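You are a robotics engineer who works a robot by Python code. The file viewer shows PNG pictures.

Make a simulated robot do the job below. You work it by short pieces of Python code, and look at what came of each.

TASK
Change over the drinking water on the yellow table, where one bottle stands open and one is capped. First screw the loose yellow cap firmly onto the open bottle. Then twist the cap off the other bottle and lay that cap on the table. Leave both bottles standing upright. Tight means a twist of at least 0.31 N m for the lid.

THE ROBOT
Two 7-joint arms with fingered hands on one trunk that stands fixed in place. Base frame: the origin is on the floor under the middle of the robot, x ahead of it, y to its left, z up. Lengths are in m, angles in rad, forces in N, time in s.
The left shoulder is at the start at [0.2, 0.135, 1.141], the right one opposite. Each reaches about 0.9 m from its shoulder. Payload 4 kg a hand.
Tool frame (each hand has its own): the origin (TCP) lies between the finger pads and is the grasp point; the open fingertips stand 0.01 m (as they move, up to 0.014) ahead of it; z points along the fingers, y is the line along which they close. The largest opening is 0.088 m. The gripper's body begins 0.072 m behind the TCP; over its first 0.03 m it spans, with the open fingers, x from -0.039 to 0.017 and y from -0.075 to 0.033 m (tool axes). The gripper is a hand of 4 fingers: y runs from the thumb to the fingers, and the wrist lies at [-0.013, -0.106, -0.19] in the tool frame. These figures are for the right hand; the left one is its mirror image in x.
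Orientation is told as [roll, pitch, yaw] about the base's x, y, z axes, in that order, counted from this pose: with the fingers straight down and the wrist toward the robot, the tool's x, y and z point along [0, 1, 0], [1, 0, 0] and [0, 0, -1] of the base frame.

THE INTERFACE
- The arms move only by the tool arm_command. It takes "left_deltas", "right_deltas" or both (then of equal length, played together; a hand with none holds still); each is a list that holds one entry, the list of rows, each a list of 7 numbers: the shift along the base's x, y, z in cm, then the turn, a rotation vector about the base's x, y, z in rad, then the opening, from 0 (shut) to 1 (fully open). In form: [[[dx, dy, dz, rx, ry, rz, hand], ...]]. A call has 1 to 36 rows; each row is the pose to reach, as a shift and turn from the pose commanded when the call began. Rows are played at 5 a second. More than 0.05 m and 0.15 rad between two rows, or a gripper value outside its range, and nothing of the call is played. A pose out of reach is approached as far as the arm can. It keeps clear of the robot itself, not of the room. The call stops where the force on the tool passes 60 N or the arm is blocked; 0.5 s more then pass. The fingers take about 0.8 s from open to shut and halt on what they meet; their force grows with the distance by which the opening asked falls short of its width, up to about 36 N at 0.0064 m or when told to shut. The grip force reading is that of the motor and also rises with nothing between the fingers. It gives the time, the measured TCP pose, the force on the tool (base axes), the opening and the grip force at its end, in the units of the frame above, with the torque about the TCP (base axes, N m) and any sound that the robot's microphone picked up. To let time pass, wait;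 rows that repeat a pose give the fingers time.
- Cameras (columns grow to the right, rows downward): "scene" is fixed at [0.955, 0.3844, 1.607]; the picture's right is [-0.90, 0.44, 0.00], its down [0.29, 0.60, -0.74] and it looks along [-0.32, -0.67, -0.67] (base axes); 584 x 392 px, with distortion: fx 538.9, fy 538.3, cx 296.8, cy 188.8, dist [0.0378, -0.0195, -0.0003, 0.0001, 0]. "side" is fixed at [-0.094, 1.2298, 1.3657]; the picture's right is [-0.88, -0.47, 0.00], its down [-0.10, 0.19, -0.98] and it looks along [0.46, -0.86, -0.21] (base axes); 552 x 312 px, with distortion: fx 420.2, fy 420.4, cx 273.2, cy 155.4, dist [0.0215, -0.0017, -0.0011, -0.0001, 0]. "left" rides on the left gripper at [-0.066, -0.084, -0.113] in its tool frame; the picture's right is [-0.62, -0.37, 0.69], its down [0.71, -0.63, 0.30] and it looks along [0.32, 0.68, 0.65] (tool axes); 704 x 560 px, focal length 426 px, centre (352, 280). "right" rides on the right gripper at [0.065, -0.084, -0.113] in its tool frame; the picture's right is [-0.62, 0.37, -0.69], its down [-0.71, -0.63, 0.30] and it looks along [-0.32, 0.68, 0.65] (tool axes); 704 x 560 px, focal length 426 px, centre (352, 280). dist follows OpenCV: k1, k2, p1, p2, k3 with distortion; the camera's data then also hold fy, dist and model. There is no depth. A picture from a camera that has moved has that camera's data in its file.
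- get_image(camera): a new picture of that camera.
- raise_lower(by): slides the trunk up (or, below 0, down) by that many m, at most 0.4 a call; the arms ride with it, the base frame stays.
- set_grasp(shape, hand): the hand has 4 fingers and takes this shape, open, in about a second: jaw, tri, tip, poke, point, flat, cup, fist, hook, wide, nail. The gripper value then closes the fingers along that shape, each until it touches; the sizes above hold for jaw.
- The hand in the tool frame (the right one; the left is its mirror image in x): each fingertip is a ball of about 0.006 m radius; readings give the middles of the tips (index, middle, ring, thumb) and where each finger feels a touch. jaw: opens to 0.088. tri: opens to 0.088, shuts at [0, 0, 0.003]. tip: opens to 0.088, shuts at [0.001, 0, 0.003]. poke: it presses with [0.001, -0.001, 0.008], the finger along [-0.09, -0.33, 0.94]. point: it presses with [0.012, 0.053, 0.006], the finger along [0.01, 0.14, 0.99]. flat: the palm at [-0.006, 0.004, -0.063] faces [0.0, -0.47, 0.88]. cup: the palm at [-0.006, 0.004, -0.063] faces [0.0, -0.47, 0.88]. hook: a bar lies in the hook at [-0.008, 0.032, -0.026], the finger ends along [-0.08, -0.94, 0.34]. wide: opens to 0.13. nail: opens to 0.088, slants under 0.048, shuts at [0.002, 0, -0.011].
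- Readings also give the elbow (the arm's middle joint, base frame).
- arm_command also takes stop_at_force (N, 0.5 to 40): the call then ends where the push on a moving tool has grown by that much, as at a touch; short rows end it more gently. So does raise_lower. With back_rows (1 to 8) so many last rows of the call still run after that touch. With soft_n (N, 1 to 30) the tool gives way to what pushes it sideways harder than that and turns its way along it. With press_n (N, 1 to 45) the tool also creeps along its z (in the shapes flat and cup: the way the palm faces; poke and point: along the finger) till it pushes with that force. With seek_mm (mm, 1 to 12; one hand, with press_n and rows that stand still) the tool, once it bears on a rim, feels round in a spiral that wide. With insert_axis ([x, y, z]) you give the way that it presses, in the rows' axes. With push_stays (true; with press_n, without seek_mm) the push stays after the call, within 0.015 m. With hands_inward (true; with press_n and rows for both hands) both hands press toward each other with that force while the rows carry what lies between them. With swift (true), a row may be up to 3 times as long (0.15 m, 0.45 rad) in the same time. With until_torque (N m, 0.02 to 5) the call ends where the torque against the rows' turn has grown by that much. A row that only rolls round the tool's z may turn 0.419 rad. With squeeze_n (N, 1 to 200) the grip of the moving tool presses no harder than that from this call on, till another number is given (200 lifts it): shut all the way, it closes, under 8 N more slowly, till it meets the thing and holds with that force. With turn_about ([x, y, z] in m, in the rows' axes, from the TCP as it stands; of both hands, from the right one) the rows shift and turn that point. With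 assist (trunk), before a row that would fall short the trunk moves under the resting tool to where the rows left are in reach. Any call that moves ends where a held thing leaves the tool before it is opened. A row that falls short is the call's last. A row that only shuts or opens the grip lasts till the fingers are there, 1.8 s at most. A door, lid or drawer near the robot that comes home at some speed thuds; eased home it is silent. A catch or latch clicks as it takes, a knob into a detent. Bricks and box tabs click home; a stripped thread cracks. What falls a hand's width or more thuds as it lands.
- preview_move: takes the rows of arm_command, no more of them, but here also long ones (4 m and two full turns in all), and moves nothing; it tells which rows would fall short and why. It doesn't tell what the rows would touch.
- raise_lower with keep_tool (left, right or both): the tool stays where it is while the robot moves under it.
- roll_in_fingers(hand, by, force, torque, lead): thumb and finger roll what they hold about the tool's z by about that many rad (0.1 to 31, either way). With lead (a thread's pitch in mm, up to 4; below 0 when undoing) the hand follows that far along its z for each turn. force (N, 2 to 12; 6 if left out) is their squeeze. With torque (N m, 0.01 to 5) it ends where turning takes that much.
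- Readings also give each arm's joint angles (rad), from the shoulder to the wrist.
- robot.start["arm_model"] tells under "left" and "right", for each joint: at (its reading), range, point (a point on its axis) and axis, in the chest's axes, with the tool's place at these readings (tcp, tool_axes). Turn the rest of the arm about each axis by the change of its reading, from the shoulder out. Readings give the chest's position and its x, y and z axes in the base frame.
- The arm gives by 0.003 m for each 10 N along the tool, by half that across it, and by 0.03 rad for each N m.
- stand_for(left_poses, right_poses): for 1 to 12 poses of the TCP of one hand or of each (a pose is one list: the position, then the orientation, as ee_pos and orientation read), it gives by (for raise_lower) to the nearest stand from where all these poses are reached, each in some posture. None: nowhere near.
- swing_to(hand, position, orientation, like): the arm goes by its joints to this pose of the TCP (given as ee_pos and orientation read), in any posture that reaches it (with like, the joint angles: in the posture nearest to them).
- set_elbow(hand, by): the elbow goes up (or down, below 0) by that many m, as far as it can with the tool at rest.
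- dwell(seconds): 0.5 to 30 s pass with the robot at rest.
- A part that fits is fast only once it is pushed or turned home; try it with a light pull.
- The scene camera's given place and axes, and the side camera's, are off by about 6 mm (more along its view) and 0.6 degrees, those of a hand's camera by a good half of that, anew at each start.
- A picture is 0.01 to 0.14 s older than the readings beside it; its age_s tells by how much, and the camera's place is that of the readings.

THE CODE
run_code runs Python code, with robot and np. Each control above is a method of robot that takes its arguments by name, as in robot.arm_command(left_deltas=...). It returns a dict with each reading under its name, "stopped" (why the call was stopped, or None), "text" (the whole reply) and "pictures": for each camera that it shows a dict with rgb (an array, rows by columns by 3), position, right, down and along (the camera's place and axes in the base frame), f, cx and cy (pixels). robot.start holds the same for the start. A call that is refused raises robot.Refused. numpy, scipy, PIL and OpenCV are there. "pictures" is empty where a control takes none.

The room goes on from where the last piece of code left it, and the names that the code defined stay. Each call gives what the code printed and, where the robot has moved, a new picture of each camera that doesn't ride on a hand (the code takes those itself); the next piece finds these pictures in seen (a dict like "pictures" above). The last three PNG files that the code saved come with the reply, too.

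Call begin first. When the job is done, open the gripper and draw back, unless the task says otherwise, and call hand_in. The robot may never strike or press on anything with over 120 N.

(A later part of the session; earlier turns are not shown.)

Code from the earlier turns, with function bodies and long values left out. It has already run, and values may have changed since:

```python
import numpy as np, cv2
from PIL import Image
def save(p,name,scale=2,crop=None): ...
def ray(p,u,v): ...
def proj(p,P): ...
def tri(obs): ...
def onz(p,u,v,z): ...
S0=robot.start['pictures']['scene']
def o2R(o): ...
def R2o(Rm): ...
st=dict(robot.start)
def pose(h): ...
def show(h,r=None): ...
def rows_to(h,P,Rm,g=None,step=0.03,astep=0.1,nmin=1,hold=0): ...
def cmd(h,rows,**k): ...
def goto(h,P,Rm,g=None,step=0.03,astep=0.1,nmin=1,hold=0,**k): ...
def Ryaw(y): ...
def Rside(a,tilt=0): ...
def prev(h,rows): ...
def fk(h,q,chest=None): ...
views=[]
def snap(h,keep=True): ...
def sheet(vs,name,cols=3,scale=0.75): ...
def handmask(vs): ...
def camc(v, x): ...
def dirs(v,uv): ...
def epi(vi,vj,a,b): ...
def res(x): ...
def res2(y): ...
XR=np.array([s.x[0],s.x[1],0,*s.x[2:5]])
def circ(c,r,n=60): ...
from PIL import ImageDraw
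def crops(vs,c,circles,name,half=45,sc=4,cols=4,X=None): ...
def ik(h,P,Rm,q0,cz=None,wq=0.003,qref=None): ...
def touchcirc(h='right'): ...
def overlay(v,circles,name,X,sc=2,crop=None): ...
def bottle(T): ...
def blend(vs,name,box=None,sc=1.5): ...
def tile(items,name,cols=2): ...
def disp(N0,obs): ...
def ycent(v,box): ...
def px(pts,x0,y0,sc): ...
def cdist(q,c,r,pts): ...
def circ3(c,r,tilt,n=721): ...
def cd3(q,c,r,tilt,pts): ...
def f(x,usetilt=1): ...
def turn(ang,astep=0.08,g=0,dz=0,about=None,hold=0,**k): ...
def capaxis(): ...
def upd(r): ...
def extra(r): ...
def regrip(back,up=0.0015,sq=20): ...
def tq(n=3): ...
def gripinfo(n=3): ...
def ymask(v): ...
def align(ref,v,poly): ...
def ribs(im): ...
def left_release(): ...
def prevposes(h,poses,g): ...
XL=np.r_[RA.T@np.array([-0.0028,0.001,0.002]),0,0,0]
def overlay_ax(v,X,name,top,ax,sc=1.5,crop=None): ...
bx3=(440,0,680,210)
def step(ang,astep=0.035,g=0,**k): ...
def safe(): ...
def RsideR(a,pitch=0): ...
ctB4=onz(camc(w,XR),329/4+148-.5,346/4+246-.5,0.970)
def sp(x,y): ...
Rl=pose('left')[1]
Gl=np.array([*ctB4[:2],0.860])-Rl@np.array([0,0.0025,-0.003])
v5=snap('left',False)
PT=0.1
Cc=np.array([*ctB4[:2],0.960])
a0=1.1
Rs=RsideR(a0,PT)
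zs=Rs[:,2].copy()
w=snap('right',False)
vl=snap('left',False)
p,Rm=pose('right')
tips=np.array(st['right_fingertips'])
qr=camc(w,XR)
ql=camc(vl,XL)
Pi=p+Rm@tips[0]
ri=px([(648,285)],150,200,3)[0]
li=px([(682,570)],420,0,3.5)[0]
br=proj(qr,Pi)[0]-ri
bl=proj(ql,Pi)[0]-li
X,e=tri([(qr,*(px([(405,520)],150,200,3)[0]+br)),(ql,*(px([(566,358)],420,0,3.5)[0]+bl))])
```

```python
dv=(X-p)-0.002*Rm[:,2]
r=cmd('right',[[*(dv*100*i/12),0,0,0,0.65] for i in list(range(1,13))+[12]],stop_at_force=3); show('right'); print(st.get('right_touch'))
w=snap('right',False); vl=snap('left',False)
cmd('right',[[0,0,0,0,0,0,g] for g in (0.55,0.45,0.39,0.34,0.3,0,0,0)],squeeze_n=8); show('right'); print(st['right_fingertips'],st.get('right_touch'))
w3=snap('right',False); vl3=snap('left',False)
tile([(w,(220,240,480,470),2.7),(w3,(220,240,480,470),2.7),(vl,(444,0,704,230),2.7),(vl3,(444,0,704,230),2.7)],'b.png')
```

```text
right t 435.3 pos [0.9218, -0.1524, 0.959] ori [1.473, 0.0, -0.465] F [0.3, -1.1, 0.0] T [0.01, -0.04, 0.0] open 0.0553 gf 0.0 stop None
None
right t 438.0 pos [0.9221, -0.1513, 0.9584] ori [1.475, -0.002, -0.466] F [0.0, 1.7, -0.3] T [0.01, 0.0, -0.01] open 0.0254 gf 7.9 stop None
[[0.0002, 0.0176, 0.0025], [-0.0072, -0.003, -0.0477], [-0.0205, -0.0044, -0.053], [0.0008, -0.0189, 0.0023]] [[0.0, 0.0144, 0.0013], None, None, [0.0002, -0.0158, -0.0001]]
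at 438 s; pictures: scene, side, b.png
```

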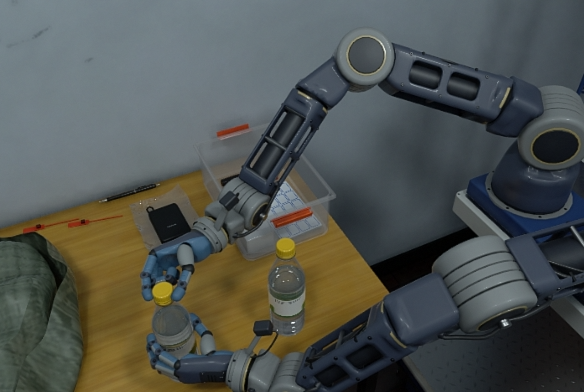

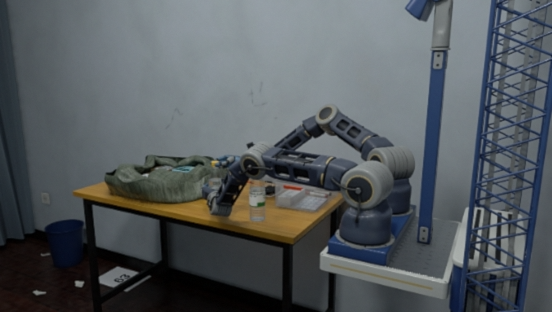

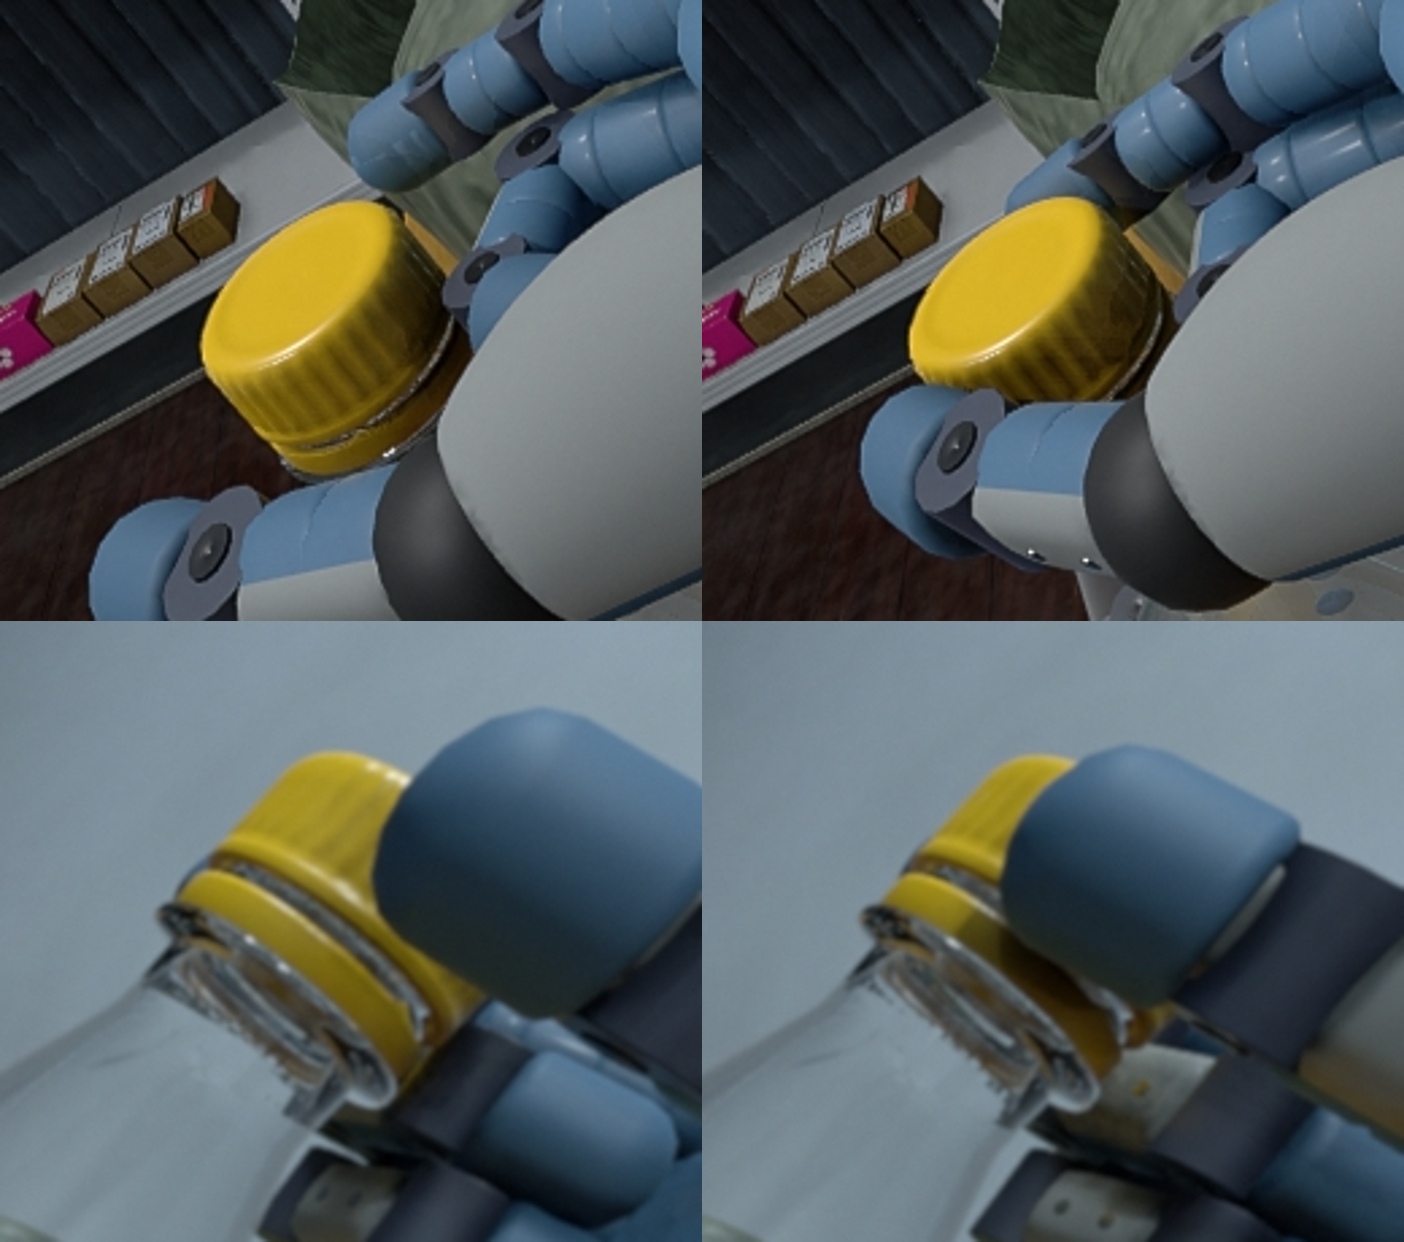

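```python
cmd('right',[[0,0,0,0,0,0,g] for g in (0.35,0.45,0.45)])
cmd('right',[[*(-zs*0.3*k),0,0,0,0.45] for k in (0.5,1,1)])
def pinchinfo(n=2):
    T=[];F=[];Q=[]
    for i in range(n):
        upd(robot.dwell(seconds=0.5)); F.append(st['right_mean force']); Q.append([st['right_torque'][2],st['left_torque'][2]])
        t=st.get('right_touch')
        if t and t[0] is not None and t[3] is not None: T.append([t[0],t[3]])
    print('tips',(np.array(st['right_fingertips'])[[0,3]]*1000).round(1).tolist(),'touch',(np.mean(T,0)*1000).round(1).tolist() if T else None,[x is not None for x in st.get('right_touch',[])],'Ftool',pose('right')[1].T@np.mean(F,0),'Tz',np.mean(Q,0),'gf',st['right_grasp_force'])
cmd('right',[[0,0,0,0,0,0,g] for g in (0.39,0.34,0.3,0,0,0)],squeeze_n=8); pinchinfo(3)
for sq in (16,25,34):
    cmd('right',[[0,0,0,0,0,0,0]]*3,squeeze_n=sq); pinchinfo(2)
    if st['right_opening']<0.012: break
w3=snap('right',False); vl3=snap('left',False)
tile([(w3,(220,240,480,470),2.7),(vl3,(444,0,704,230),2.7)],'b.png')
```

```text
tips [[0.2, 18.0, 3.1], [0.5, -19.5, 2.2]] touch [[-0.1, 14.9, 1.8], [0.1, -16.2, 2.0]] [True, False, False, True] Ftool [ 0.3233 -0.7161  1.05  ] Tz [ 0.0133 -0.0233] gf 8.1
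tips [[1.2, 17.9, 2.6], [0.5, -19.5, 2.2]] touch [[0.9, 15.2, 3.2], [0.0, -16.1, 3.0]] [True, False, False, True] Ftool [-0.0415 -1.243   0.8097] Tz [ 0.015 -0.03 ] gf 16.3
tips [[1.0, 17.2, 2.1], [0.3, -19.3, 1.7]] touch [[0.3, 14.8, 2.6], [0.2, -16.0, 3.0]] [True, False, False, True] Ftool [ 0.8829 -0.6796  0.5493] Tz [ 0.035 -0.035] gf 24.8
tips [[1.0, 17.2, 2.1], [0.2, -17.9, 2.0]] touch [[-0.4, 15.8, 3.0], [0.2, -15.0, 2.0]] [True, False, False, True] Ftool [ 0.351  -2.3195  0.5201] Tz [ 0.035 -0.04 ] gf 34.4
at 449 s; pictures: scene, side, b.png
```

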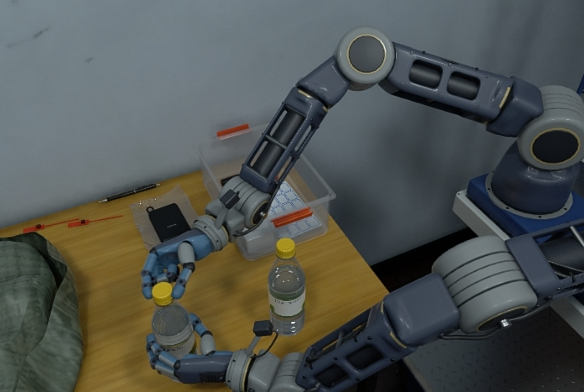

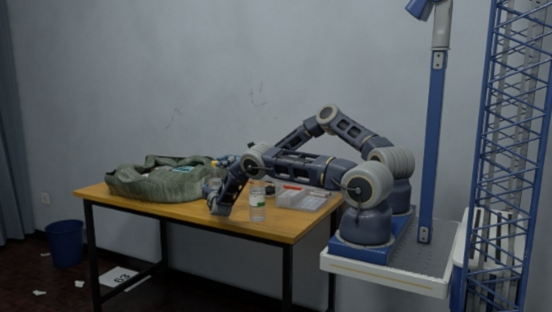

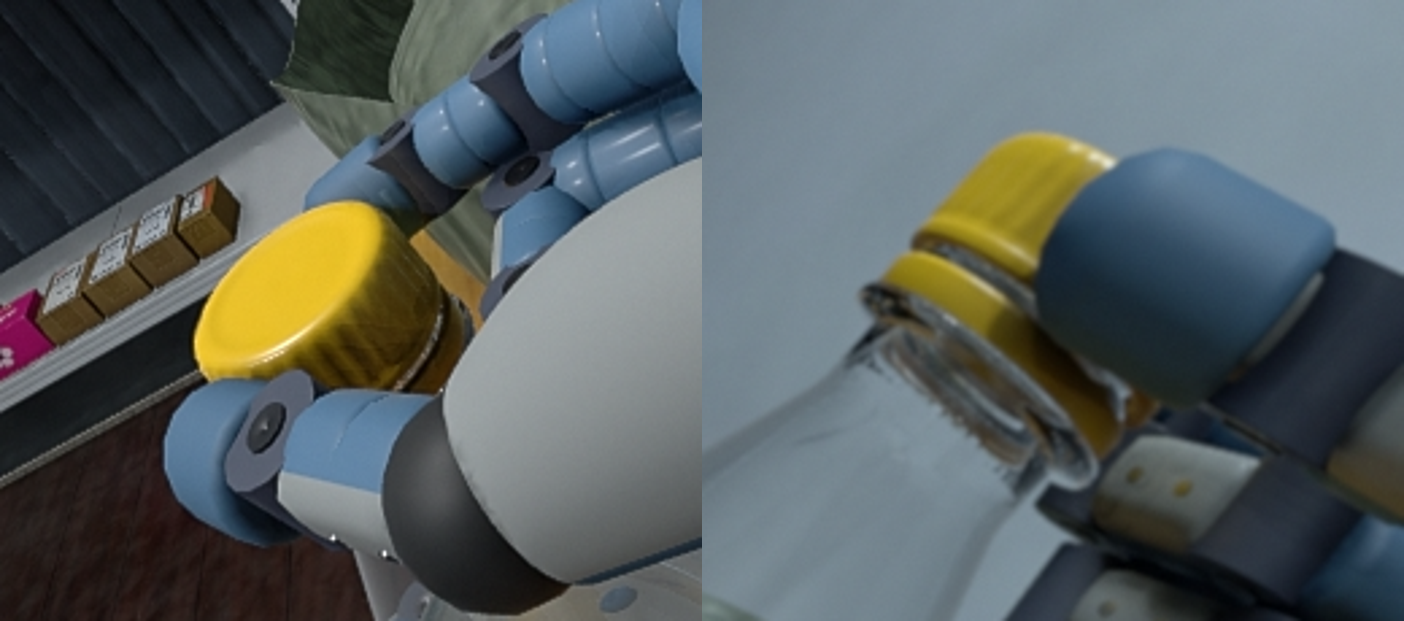

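```python
capT=np.array([0.0,0.0,0.002])
def step2(ang,astep=0.05,**k):
    n=int(np.ceil(abs(ang)/astep)); ab=list(map(float,pose('right')[1]@capT))
    r=cmd('right',[[0,0,0,0,0,ang*i/n,0] for i in range(1,n+1)],turn_about=ab,**k)
    t=np.array(st['right_fingertips'])[[0,3]]*1000; tc=st.get('right_touch') or [None]*4
    z=pose('right')[1][:,2]
    print('a %.3f T %.2f / %.2f Ft'%(np.arctan2(z[1],z[0]),st['right_torque'][2],st['left_torque'][2]),np.round(pose('right')[1].T@st['right_contact_force'],1),'gf',st['right_grasp_force'],'tips',np.round(t,1).tolist(),'touch',[None if x is None else np.round(np.array(x)*1000,1).tolist() for x in tc],extra(r)[1:])
    return r
def safe2():
    t=st.get('right_touch'); F=np.array(st['right_contact_force'])
    return (not st['stopped']) and t and t[3] is not None and t[0] is not None and t[0][1]-t[3][1]>0.027 and np.linalg.norm(F)<9 and abs(t[0][0])<0.004 and abs(t[3][0])<0.004
U=[snap('left',False)];UR=[snap('right',False)]; Tm=0
for a in [0.06,0.06]+[0.045]*9:
    step2(a); U.append(snap('left',False)); UR.append(snap('right',False)); T=-st['right_torque'][2]
    if not safe2(): print('UNSAFE'); break
    Tm=max(Tm,T)
    if Tm>0.4 and T<0.75*Tm: print('drop'); break
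tile([(p,(480,20,660,200),2.2) for p in U[-8:]],'b.png',4); tile([(p,(260,280,440,440),2.2) for p in UR[-8:]],'a.png',4)
```

```text
a 1.160 T -0.07 / 0.04 Ft [ 0.4 -2.7 -0.1] gf 34.2 tips [[1.0, 17.2, 2.1], [0.2, -17.9, 2.0]] touch [[0.0, 15.2, 3.1], None, None, [-0.3, -15.1, 0.8]] []
a 1.220 T 0.01 / 0.02 Ft [ 2.2 -1.9  1.5] gf 33.9 tips [[1.2, 17.3, 2.1], [0.8, -18.1, 2.1]] touch [[0.2, 14.3, 1.7], None, None, [1.0, -14.3, 1.8]] []
a 1.266 T -0.11 / 0.11 Ft [ 1.1 -1.9  3.1] gf 33.5 tips [[1.2, 17.3, 2.1], [0.8, -18.1, 2.1]] touch [[0.3, 15.2, 2.2], None, None, [1.0, -14.8, 1.9]] []
a 1.307 T -0.13 / 0.10 Ft [ 0.7 -1.6  2.2] gf 33.8 tips [[1.1, 16.9, 2.4], [0.8, -18.1, 2.1]] touch [[0.2, 14.7, 2.3], None, None, [0.9, -15.4, 2.1]] []
a 1.353 T -0.21 / 0.21 Ft [ 0.9 -0.7  3. ] gf 34.6 tips [[-0.4, 16.5, 2.5], [1.1, -18.6, 2.5]] touch [[-0.2, 14.9, 2.7], None, None, [1.5, -15.2, 2.3]] []
a 1.391 T -0.26 / 0.24 Ft [ 0.9 -1.1  3.2] gf 34.3 tips [[1.5, 15.7, 2.0], [1.1, -18.6, 2.5]] touch [[1.6, 13.9, 2.1], None, None, [1.4, -16.6, 0.4]] []
a 1.434 T -0.36 / 0.32 Ft [ 0.4 -1.3  3.3] gf 33.7 tips [[1.5, 15.7, 2.0], [1.1, -18.6, 2.5]] touch [[0.7, 13.7, 1.3], None, None, [1.0, -15.3, 0.8]] []
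a 1.480 T -0.42 / 0.37 Ft [ 2.4 -1.2  3.9] gf 34.2 tips [[1.5, 15.7, 2.0], [1.7, -18.2, 2.2]] touch [[0.9, 14.3, 1.7], None, None, [1.0, -16.6, 0.0]] []
a 1.519 T -0.50 / 0.44 Ft [ 1.4 -1.8  3.5] gf 33.8 tips [[1.5, 15.7, 2.0], [1.7, -18.2, 2.2]] touch [[0.5, 14.4, 2.3], None, None, [1.1, -16.1, -1.7]] []
a 1.578 T -0.21 / 0.21 Ft [ 2.8 -2.4  6.4] gf 34.1 tips [[1.5, 14.4, 1.6], [0.7, -15.9, 1.8]] touch [[1.7, 13.8, 1.0], None, None, [0.9, -14.6, -3.4]] []
drop
at 455 s; pictures: scene, side, b.png, a.png
```

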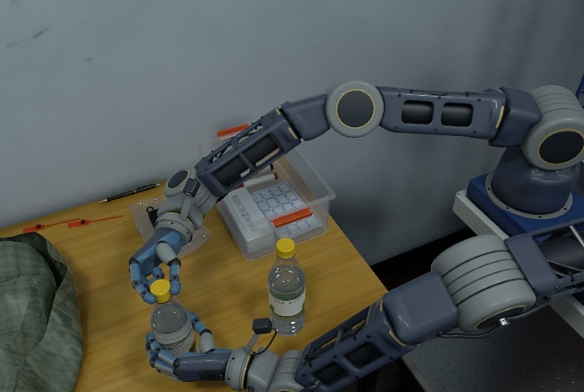

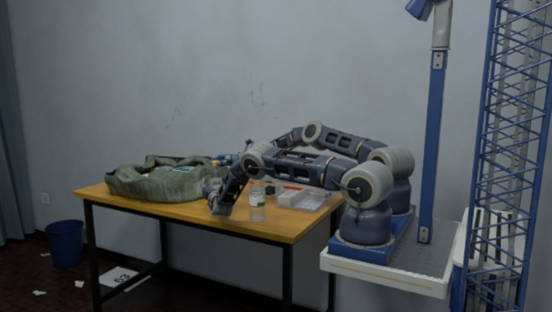

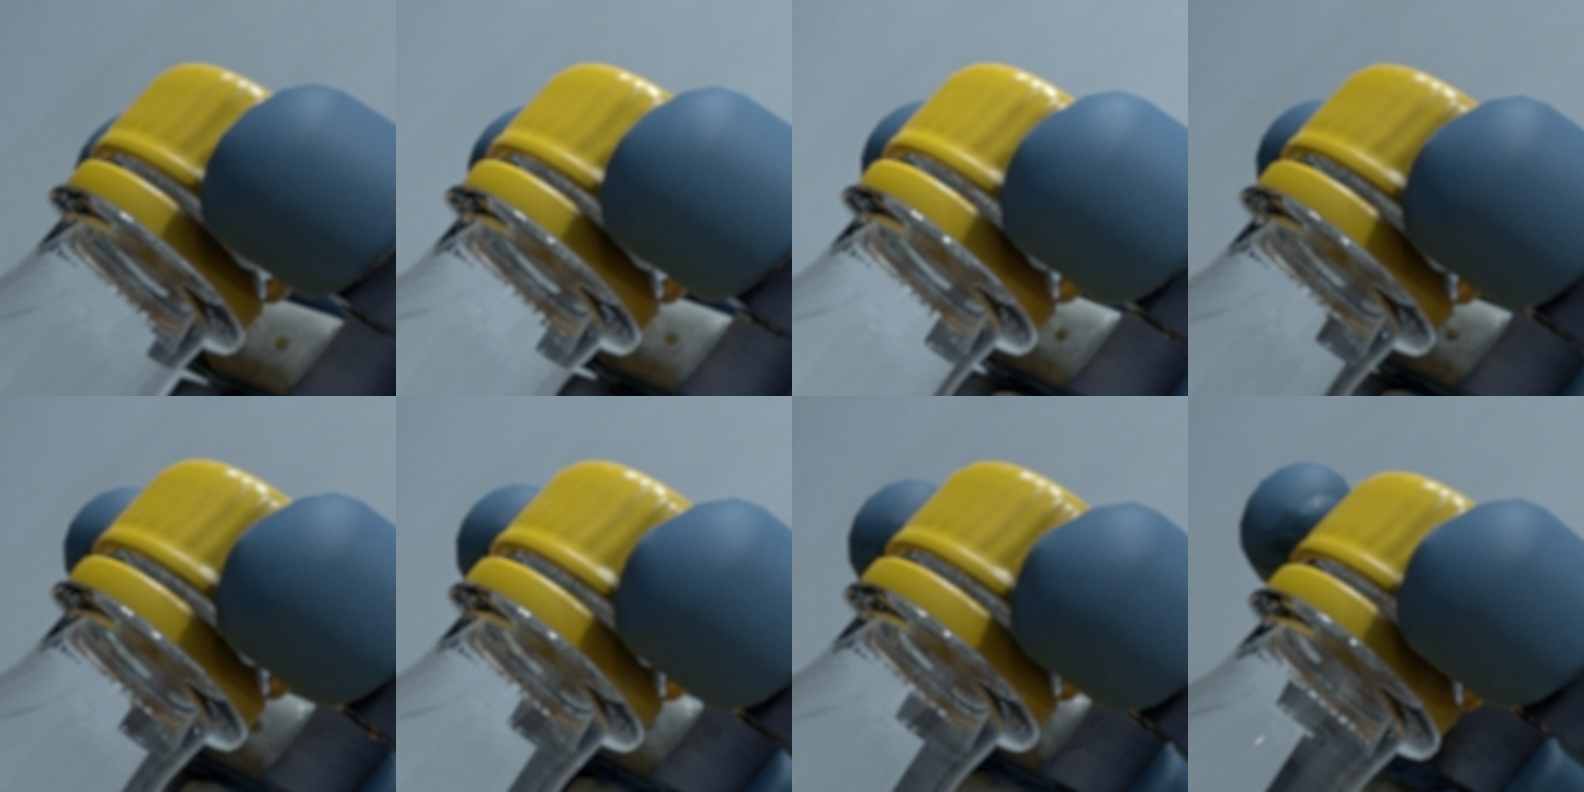

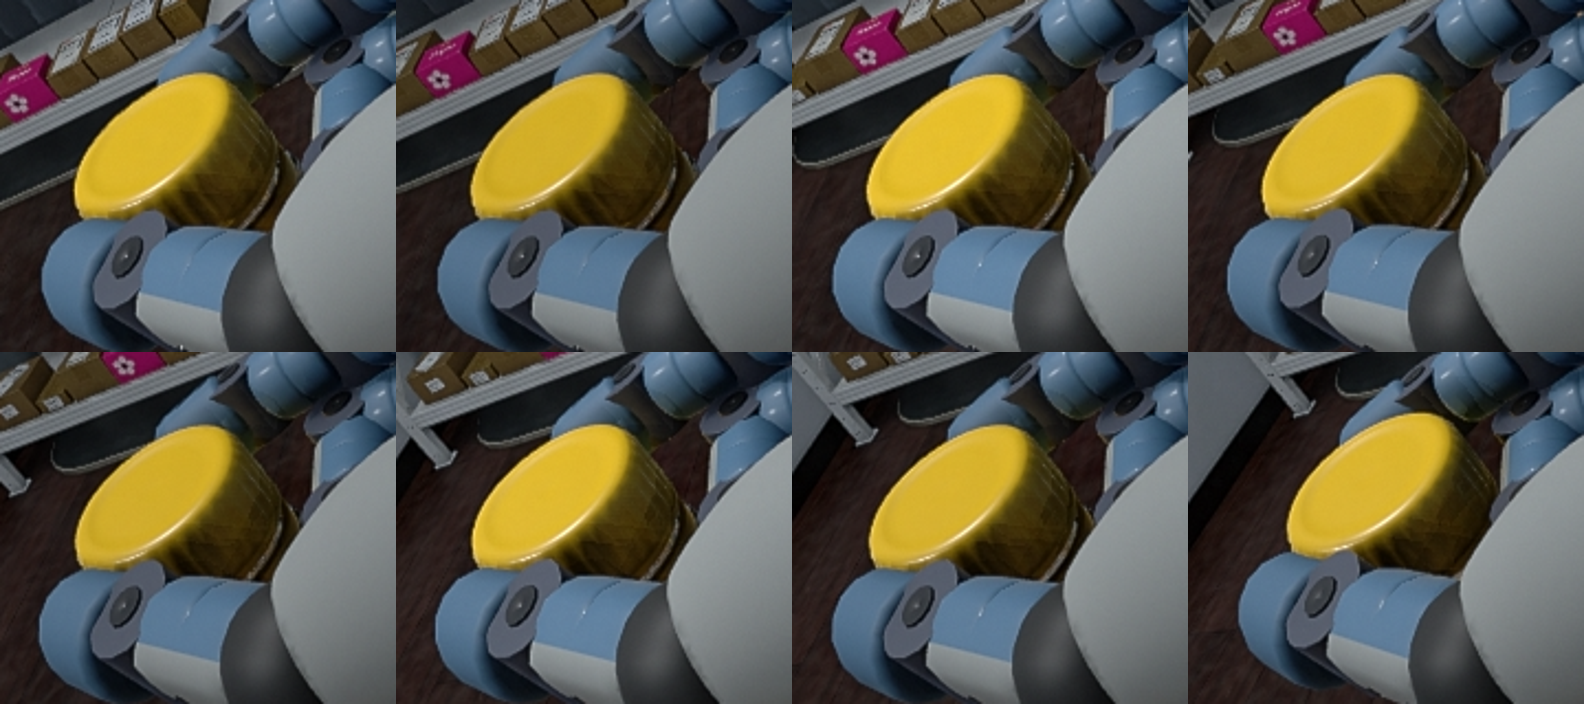

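```python
from scipy.ndimage import map_coordinates,gaussian_filter1d
def ribprof(v,ref,shift):
    g=np.asarray(v['rgb'])[...,:2].astype(float).mean(2); t=np.linspace(0,1,140); prof=0
    for k in np.linspace(-4,4,9):
        p0=ref[0]+shift+k*np.array([0.62,-0.78]);p1=ref[1]+shift+k*np.array([0.62,-0.78])
        pts=p0+np.outer(t,p1-p0); prof=prof+map_coordinates(g,[pts[:,1],pts[:,0]],order=3)/9
    return prof-gaussian_filter1d(prof,14)
def flangeshift(v0,v,box):
    a=cv2.cvtColor(np.asarray(v0['rgb']).astype(np.uint8),cv2.COLOR_RGB2GRAY).astype(np.float32); b=cv2.cvtColor(np.asarray(v['rgb']).astype(np.uint8),cv2.COLOR_RGB2GRAY).astype(np.float32)
    T=cv2.resize(a[box[1]:box[3],box[0]:box[2]],None,fx=5,fy=5,interpolation=cv2.INTER_CUBIC); I=cv2.resize(b[box[1]-15:box[3]+15,box[0]-15:box[2]+15],None,fx=5,fy=5,interpolation=cv2.INTER_CUBIC)
    m=cv2.matchTemplate(I,T,cv2.TM_CCOEFF_NORMED); l=cv2.minMaxLoc(m)[3]; return np.array(l)/5-15
def ribplot(Us,ref,box,name):
    o=Image.new('RGB',(1500,90*len(Us)+60),'white');d=ImageDraw.Draw(o)
    for i,v_ in enumerate(Us):
        sh=flangeshift(Us[0],v_,box); p=ribprof(v_,ref,sh); d.line([(7*j,60+90*i-7*p[j]) for j in range(140)],fill='black',width=2); d.text((5,30+90*i),f'{i} {sh}',fill='red')
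    for j in range(0,1000,50): d.line([(j,0),(j,o.height)],fill=(200,200,255))
    im=Image.fromarray(np.asarray(Us[0]['rgb']).astype(np.uint8)).crop((490,30,615,155)).resize((500,500),Image.BICUBIC); dd=ImageDraw.Draw(im); dd.line([tuple((np.array(r_)-[490,30])*4) for r_ in ref],fill='red'); o.paste(im,(1000,0)); o.save(name)
ribplot(U,[np.array([545,66.]),np.array([581,88.])],(500,95,555,135),'a.png')
tile([(p,(260,260,480,440),2.5) for p in (U[0],U[5],U[-2],U[-1])],'b.png',2)
```

```text
at 455 s; pictures: a.png, b.png
```

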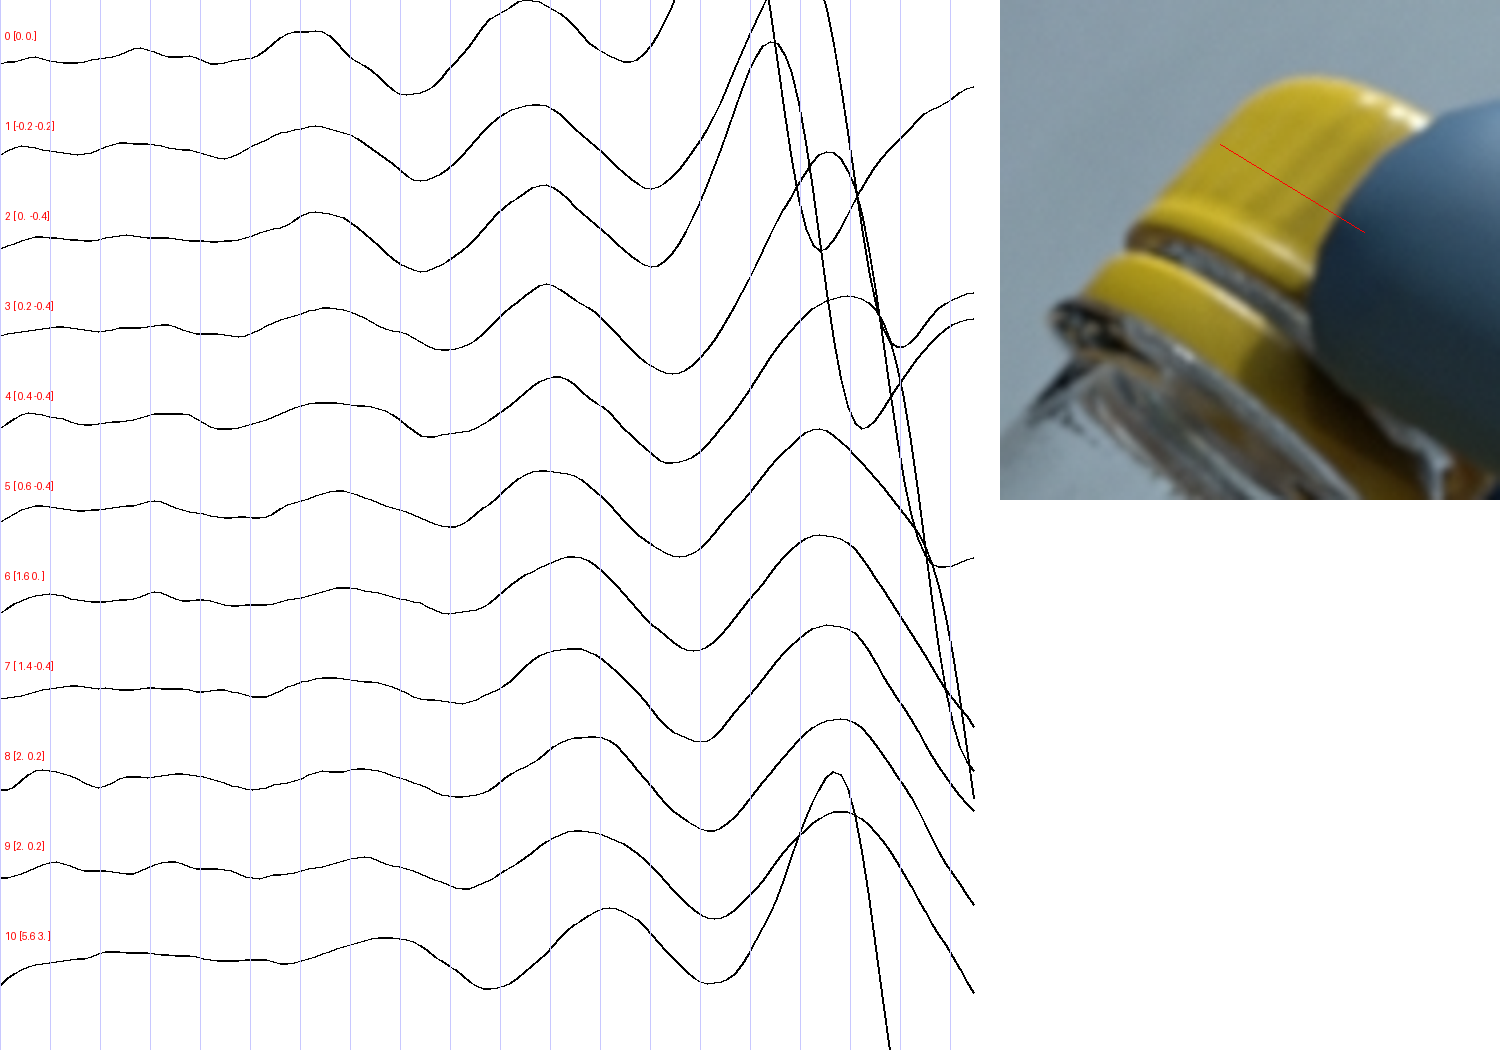

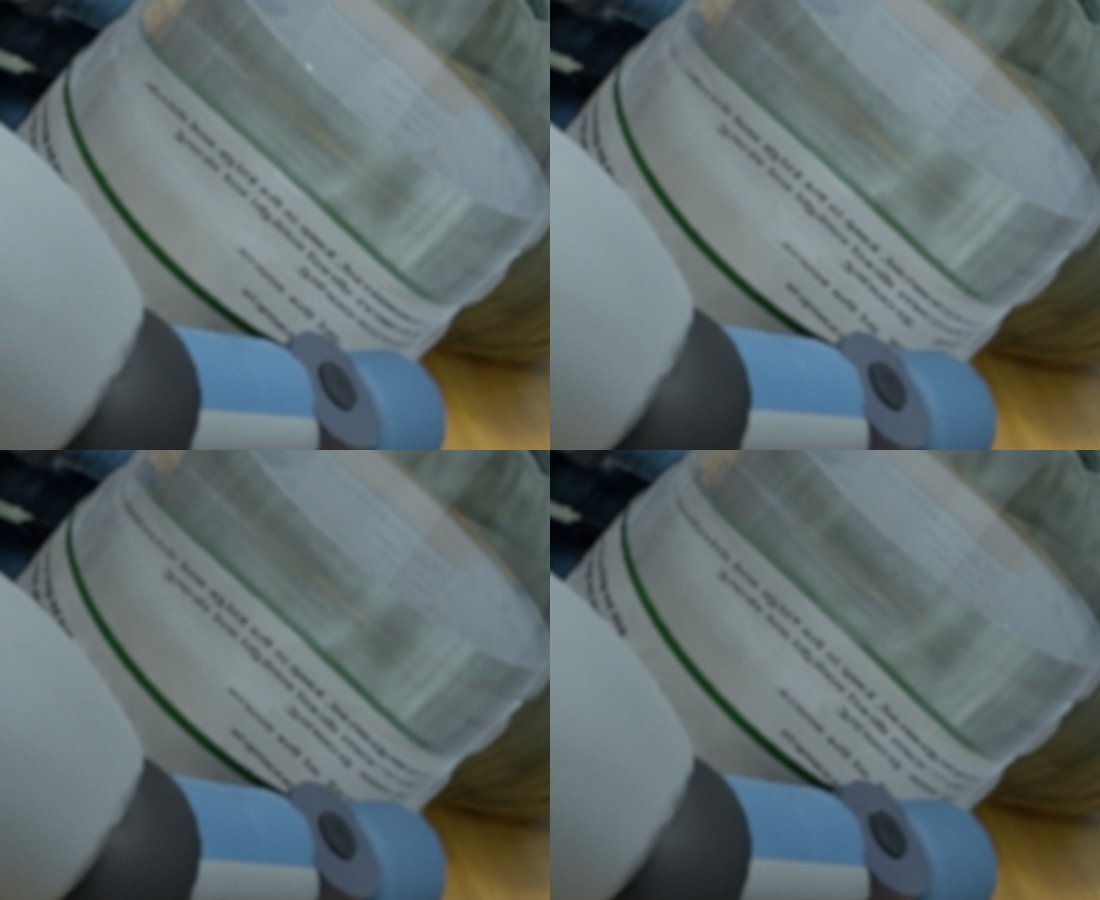

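```python
pinchinfo(2)
for a in [-0.04]*6:
    step2(a)
    if not safe2(): print('UNSAFE'); break
pinchinfo(2); show('left')
```

```text
tips [[1.5, 14.4, 1.6], [1.9, -15.2, 1.9]] touch [[0.8, 12.4, 0.7], [0.8, -13.7, -3.4]] [True, False, False, True] Ftool [ 3.1153 -1.6332  5.7509] Tz [-0.175  0.23 ] gf 33.6
a 1.545 T -0.06 / 0.16 Ft [ 2.8 -2.7  6.2] gf 33.8 tips [[1.5, 14.4, 1.6], [1.9, -15.2, 1.9]] touch [[1.2, 13.1, -0.2], None, None, [1.3, -13.4, -2.0]] []
UNSAFE
tips [[1.5, 14.4, 1.6], [1.9, -15.2, 1.9]] touch [[1.0, 12.8, -0.0], [1.1, -13.7, -1.9]] [True, False, False, True] Ftool [ 2.1901 -1.86    5.2281] Tz [-0.1   0.13] gf 33.1
left t 457.3 pos [0.9197, -0.1595, 0.8584] ori [-1.575, -0.009, 0.19] F [4.6, -7.4, 10.0] T [0.12, -0.17, 0.11] open 0.0433 gf 30.6 stop None
at 457 s; pictures: scene, side
```

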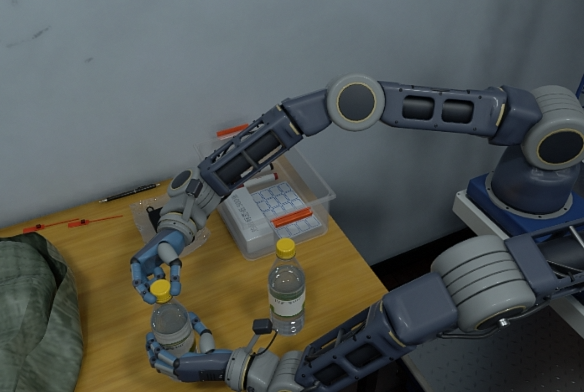

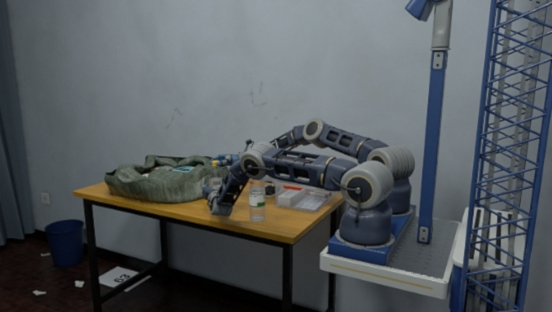

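```python
U3=[snap('left',False)]
for a in [-0.04]*5:
    step2(a); U3.append(snap('left',False))
    if st['stopped'] or np.linalg.norm(st['right_contact_force'])>11: break
pinchinfo(2); show('left')
w3=snap('right',False); tile([(w3,(220,240,480,470),2.7),(U3[-1],(444,0,704,230),2.7)],'b.png')
```

```text
a 1.505 T -0.02 / 0.05 Ft [ 1.3 -3.7  5.5] gf 34.3 tips [[1.5, 14.4, 1.6], [1.2, -15.2, 1.3]] touch [[1.3, 12.7, -0.4], None, None, [0.2, -13.1, -2.4]] []
a 1.468 T 0.05 / 0.00 Ft [ 2.5 -2.8  5.1] gf 34.1 tips [[0.8, 14.1, 2.4], [0.7, -13.7, 1.1]] touch [[1.1, 13.9, -0.5], [-6.9, 4.6, -24.8], None, [0.8, -11.9, -2.1]] []
a 1.431 T 0.15 / -0.12 Ft [ 1.7 -3.3  5.5] gf 33.8 tips [[1.1, 12.9, 2.2], [-0.6, -14.1, 1.2]] touch [[0.9, 14.6, -1.6], [-7.3, 5.4, -24.8], None, [-0.1, -12.0, -2.6]] []
a 1.397 T 0.19 / -0.15 Ft [ 2.5 -2.4  4.6] gf 33.9 tips [[1.5, 13.3, 2.1], [-0.6, -14.1, 1.2]] touch [[2.2, 14.1, -2.0], [-7.7, 5.0, -25.5], None, [-0.5, -13.5, -3.9]] []
a 1.356 T 0.27 / -0.24 Ft [ 2.  -3.   4.9] gf 34.2 tips [[1.5, 13.3, 2.1], [-0.6, -14.1, 1.2]] touch [[2.3, 13.1, -2.2], [-8.2, 5.7, -25.4], None, [0.4, -12.7, -4.4]] []
tips [[1.5, 13.3, 2.1], [0.6, -14.1, 1.5]] touch [[1.8, 14.3, -2.0], [0.0, -13.2, -3.9]] [True, True, False, True] Ftool [ 1.665  -2.8791  4.5448] Tz [ 0.26 -0.22] gf 34.0
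left t 461.3 pos [0.9195, -0.1614, 0.859] ori [-1.575, -0.007, 0.178] F [4.0, -8.1, 10.0] T [0.07, -0.07, -0.23] open 0.0433 gf 30.6 stop None
at 461 s; pictures: scene, side, b.png
```

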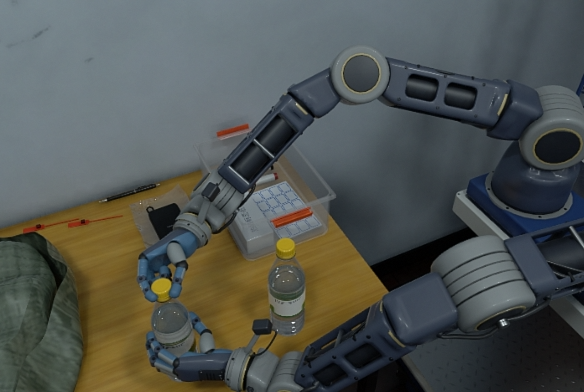

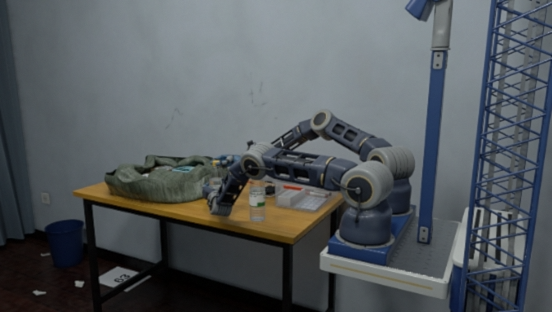

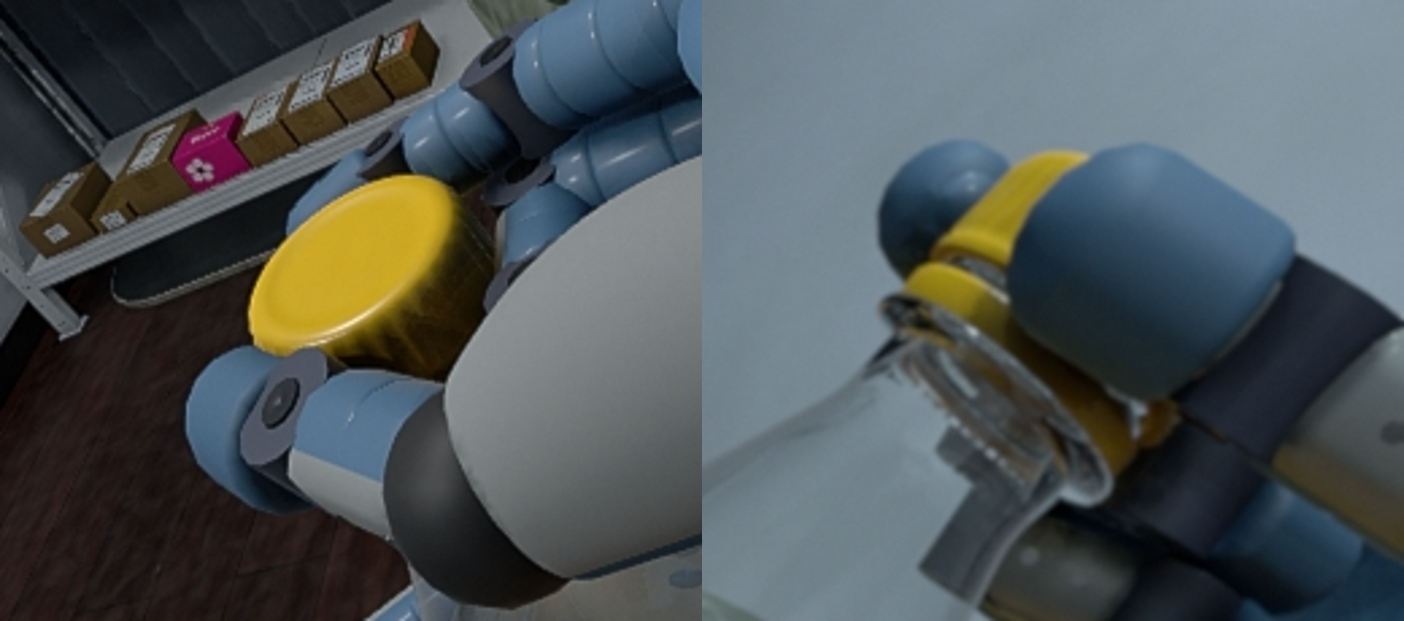

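```python
def zh():
    z=pose('right')[1][:,2].copy(); z[2]=0; return z/np.linalg.norm(z)
def yh():
    return pose('right')[1][:,1].copy()
cmd('right',[[*(zh()*0.4*k-yh()*0.15*k),0,0,0,0] for k in (0.3,0.6,1,1)],squeeze_n=15); pinchinfo(1)
cmd('right',[[0,0,0,0,0,0,0]]*4,squeeze_n=3); pinchinfo(2); print(st['right_touch']); show('left')
capT=np.array([0.0,0.0,-0.007])
step2(-0.16); step2(-0.15); pinchinfo(2); show('left')
w3=snap('right',False); vl=snap('left',False); tile([(w3,(220,240,480,470),2.7),(vl,(444,0,704,230),2.7)],'b.png')
```

```text
tips [[1.1, 14.0, 2.2], [0.8, -14.7, 1.7]] touch [[1.9, 14.5, -1.9], [0.0, -13.3, -4.1]] [True, True, False, True] Ftool [ 1.0959 -0.6223  3.6355] Tz [ 0.15 -0.17] gf 15.5
tips [[0.0, 15.9, 3.6], [0.5, -16.6, 2.3]] touch [[0.1, 14.9, -1.2], [-0.2, -13.7, -1.8]] [True, True, False, True] Ftool [ 0.8759 -0.0168  3.5743] Tz [ 0.06 -0.08] gf 3.1
[[0.0, 0.015, -0.0011], [-0.0077, 0.005, -0.0228], None, [-0.0005, -0.0136, -0.0013]]
left t 465.2 pos [0.9195, -0.1582, 0.8585] ori [-1.577, -0.005, 0.184] F [0.1, -3.5, 11.0] T [0.04, -0.08, -0.09] open 0.0435 gf 30.8 stop None
a 1.185 T 0.06 / -0.08 Ft [ 0.9 -0.4  2.5] gf 2.9 tips [[-0.3, 16.8, 3.7], [-0.2, -17.0, 2.0]] touch [[0.2, 13.0, 0.5], None, None, [0.0, -14.9, -1.9]] []
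a 1.039 T 0.04 / -0.08 Ft [ 0.  -0.4  3.5] gf 3.1 tips [[-0.3, 16.8, 3.7], [-0.2, -17.0, 2.0]] touch [[0.5, 14.8, -1.3], None, None, [-0.1, -12.1, 0.1]] []
tips [[-0.3, 16.8, 3.7], [-0.2, -17.0, 2.0]] touch [[0.3, 14.8, -0.7], [0.3, -13.0, -0.6]] [True, False, False, True] Ftool [ 0.4212 -0.4696  3.2957] Tz [ 0.045 -0.06 ] gf 3.2
left t 468.3 pos [0.9189, -0.159, 0.8582] ori [-1.577, -0.005, 0.186] F [0.4, -3.0, 11.0] T [0.05, -0.09, -0.08] open 0.0431 gf 30.7 stop None
at 468 s; pictures: scene, side, b.png
```

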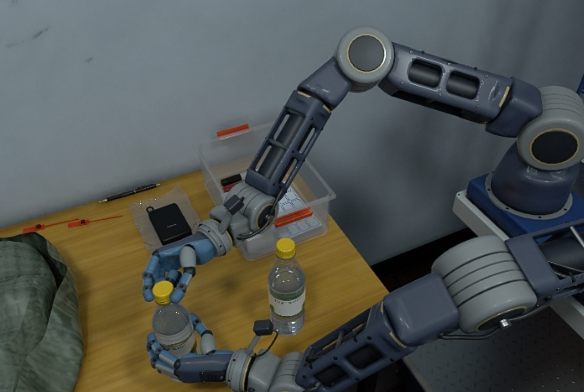

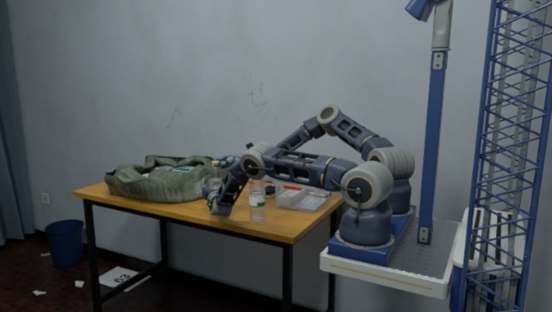

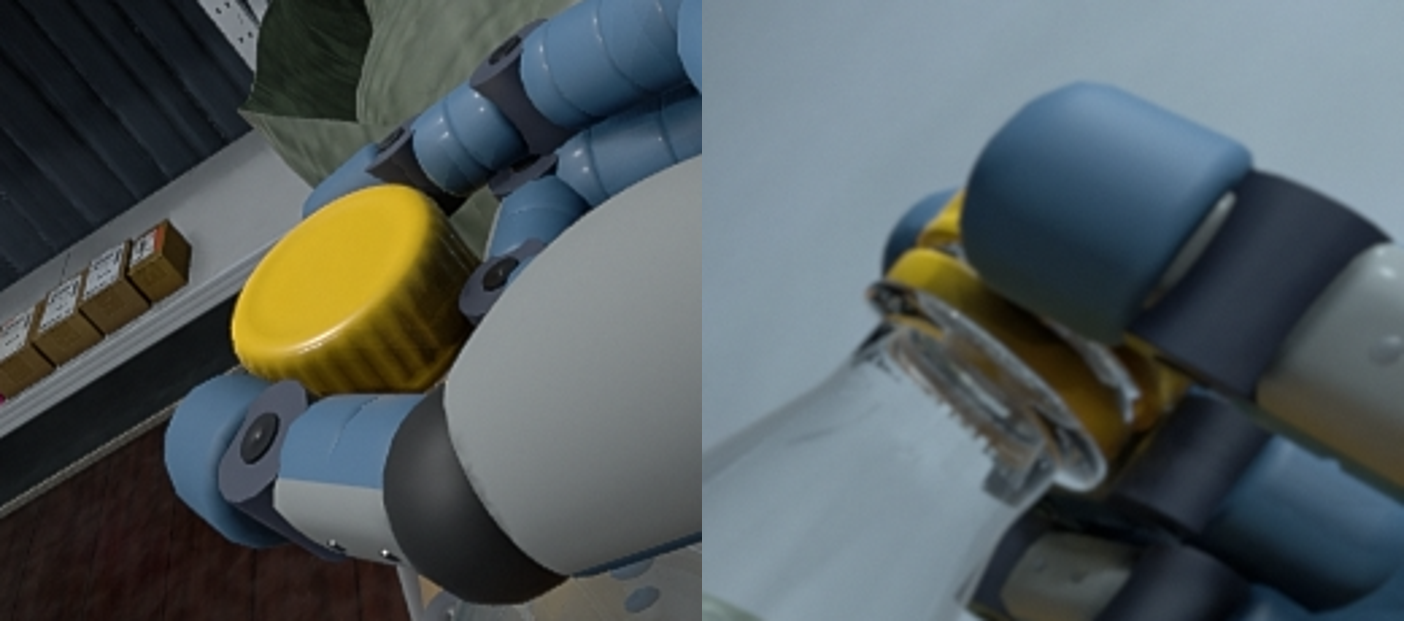

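```python
rv=-yh()*0.05
cmd('right',[[*(zh()*0.5*k),*(rv*k),0] for k in (0.33,0.66,1,1)],squeeze_n=6); pinchinfo(1); print(st['right_touch'])
cmd('right',[[*(zh()*0.25*k),0,0,0,0] for k in (0.5,1,1)],squeeze_n=15); pinchinfo(1); print(st['right_touch'])
cmd('right',[[0,0,0,0,0,0,0]]*3,squeeze_n=25); pinchinfo(1); print(st['right_touch'])
cmd('right',[[0,0,0,0,0,0,0]]*3,squeeze_n=34); pinchinfo(2); print(st['right_touch'],st['right_fingertips']); show('left'); print(pose('right')[1])
w3=snap('right',False); vl=snap('left',False); tile([(w3,(220,240,480,470),2.7),(vl,(444,0,704,230),2.7)],'b.png')
```

```text
tips [[-0.5, 14.1, 2.8], [-0.2, -17.3, 2.6]] touch [[0.9, 14.2, -2.3], [0.1, -13.8, -0.8]] [True, False, False, True] Ftool [ 0.1759 -0.78    1.6449] Tz [ 0.07 -0.04] gf 5.9
[[0.0009, 0.0142, -0.0023], None, None, [0.0001, -0.0138, -0.0008]]
tips [[3.1, 13.0, 2.5], [0.2, -15.5, 2.1]] touch [[2.9, 12.4, -1.2], [-0.1, -13.9, -2.4]] [True, True, False, True] Ftool [ 0.2874 -1.9492  0.3902] Tz [ 0.   -0.02] gf 15.2
[[0.0029, 0.0124, -0.0012], [-0.0071, 0.0033, -0.0249], None, [-0.0001, -0.0139, -0.0024]]
tips [[0.6, 12.4, 2.1], [1.4, -13.5, 2.1]] touch [[0.1, 11.2, -1.3], [0.1, -13.8, -3.9]] [True, True, False, True] Ftool [ 0.1151 -0.4313  1.2164] Tz [ 0.01 -0.04] gf 25.1
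[[0.0001, 0.0112, -0.0013], [-0.0079, 0.007, -0.0249], None, [0.0001, -0.0138, -0.0039]]
tips [[0.6, 12.4, 2.1], [1.4, -13.5, 2.1]] touch [[0.8, 11.8, -0.6], [1.2, -12.6, -4.0]] [True, True, False, True] Ftool [ 0.3395 -1.1651  1.5846] Tz [ 0.045 -0.06 ] gf 34.4
[[0.001, 0.0117, -0.0004], [-0.0078, 0.0085, -0.024], None, [0.0017, -0.0121, -0.0041]] [[0.0006, 0.0124, 0.0021], [-0.0071, -0.0004, -0.0503], [-0.0214, -0.0025, -0.055], [0.0014, -0.0135, 0.0021]]
left t 474.0 pos [0.9198, -0.1573, 0.8575] ori [-1.577, -0.003, 0.186] F [0.5, -1.5, 10.0] T [0.06, -0.06, -0.05] open 0.0431 gf 31.0 stop None
[[ 0.0717  0.8608  0.5039]
 [ 0.1252 -0.509   0.8516]
 [ 0.9895  0.002  -0.1443]]
at 474 s; pictures: scene, side, b.png
```

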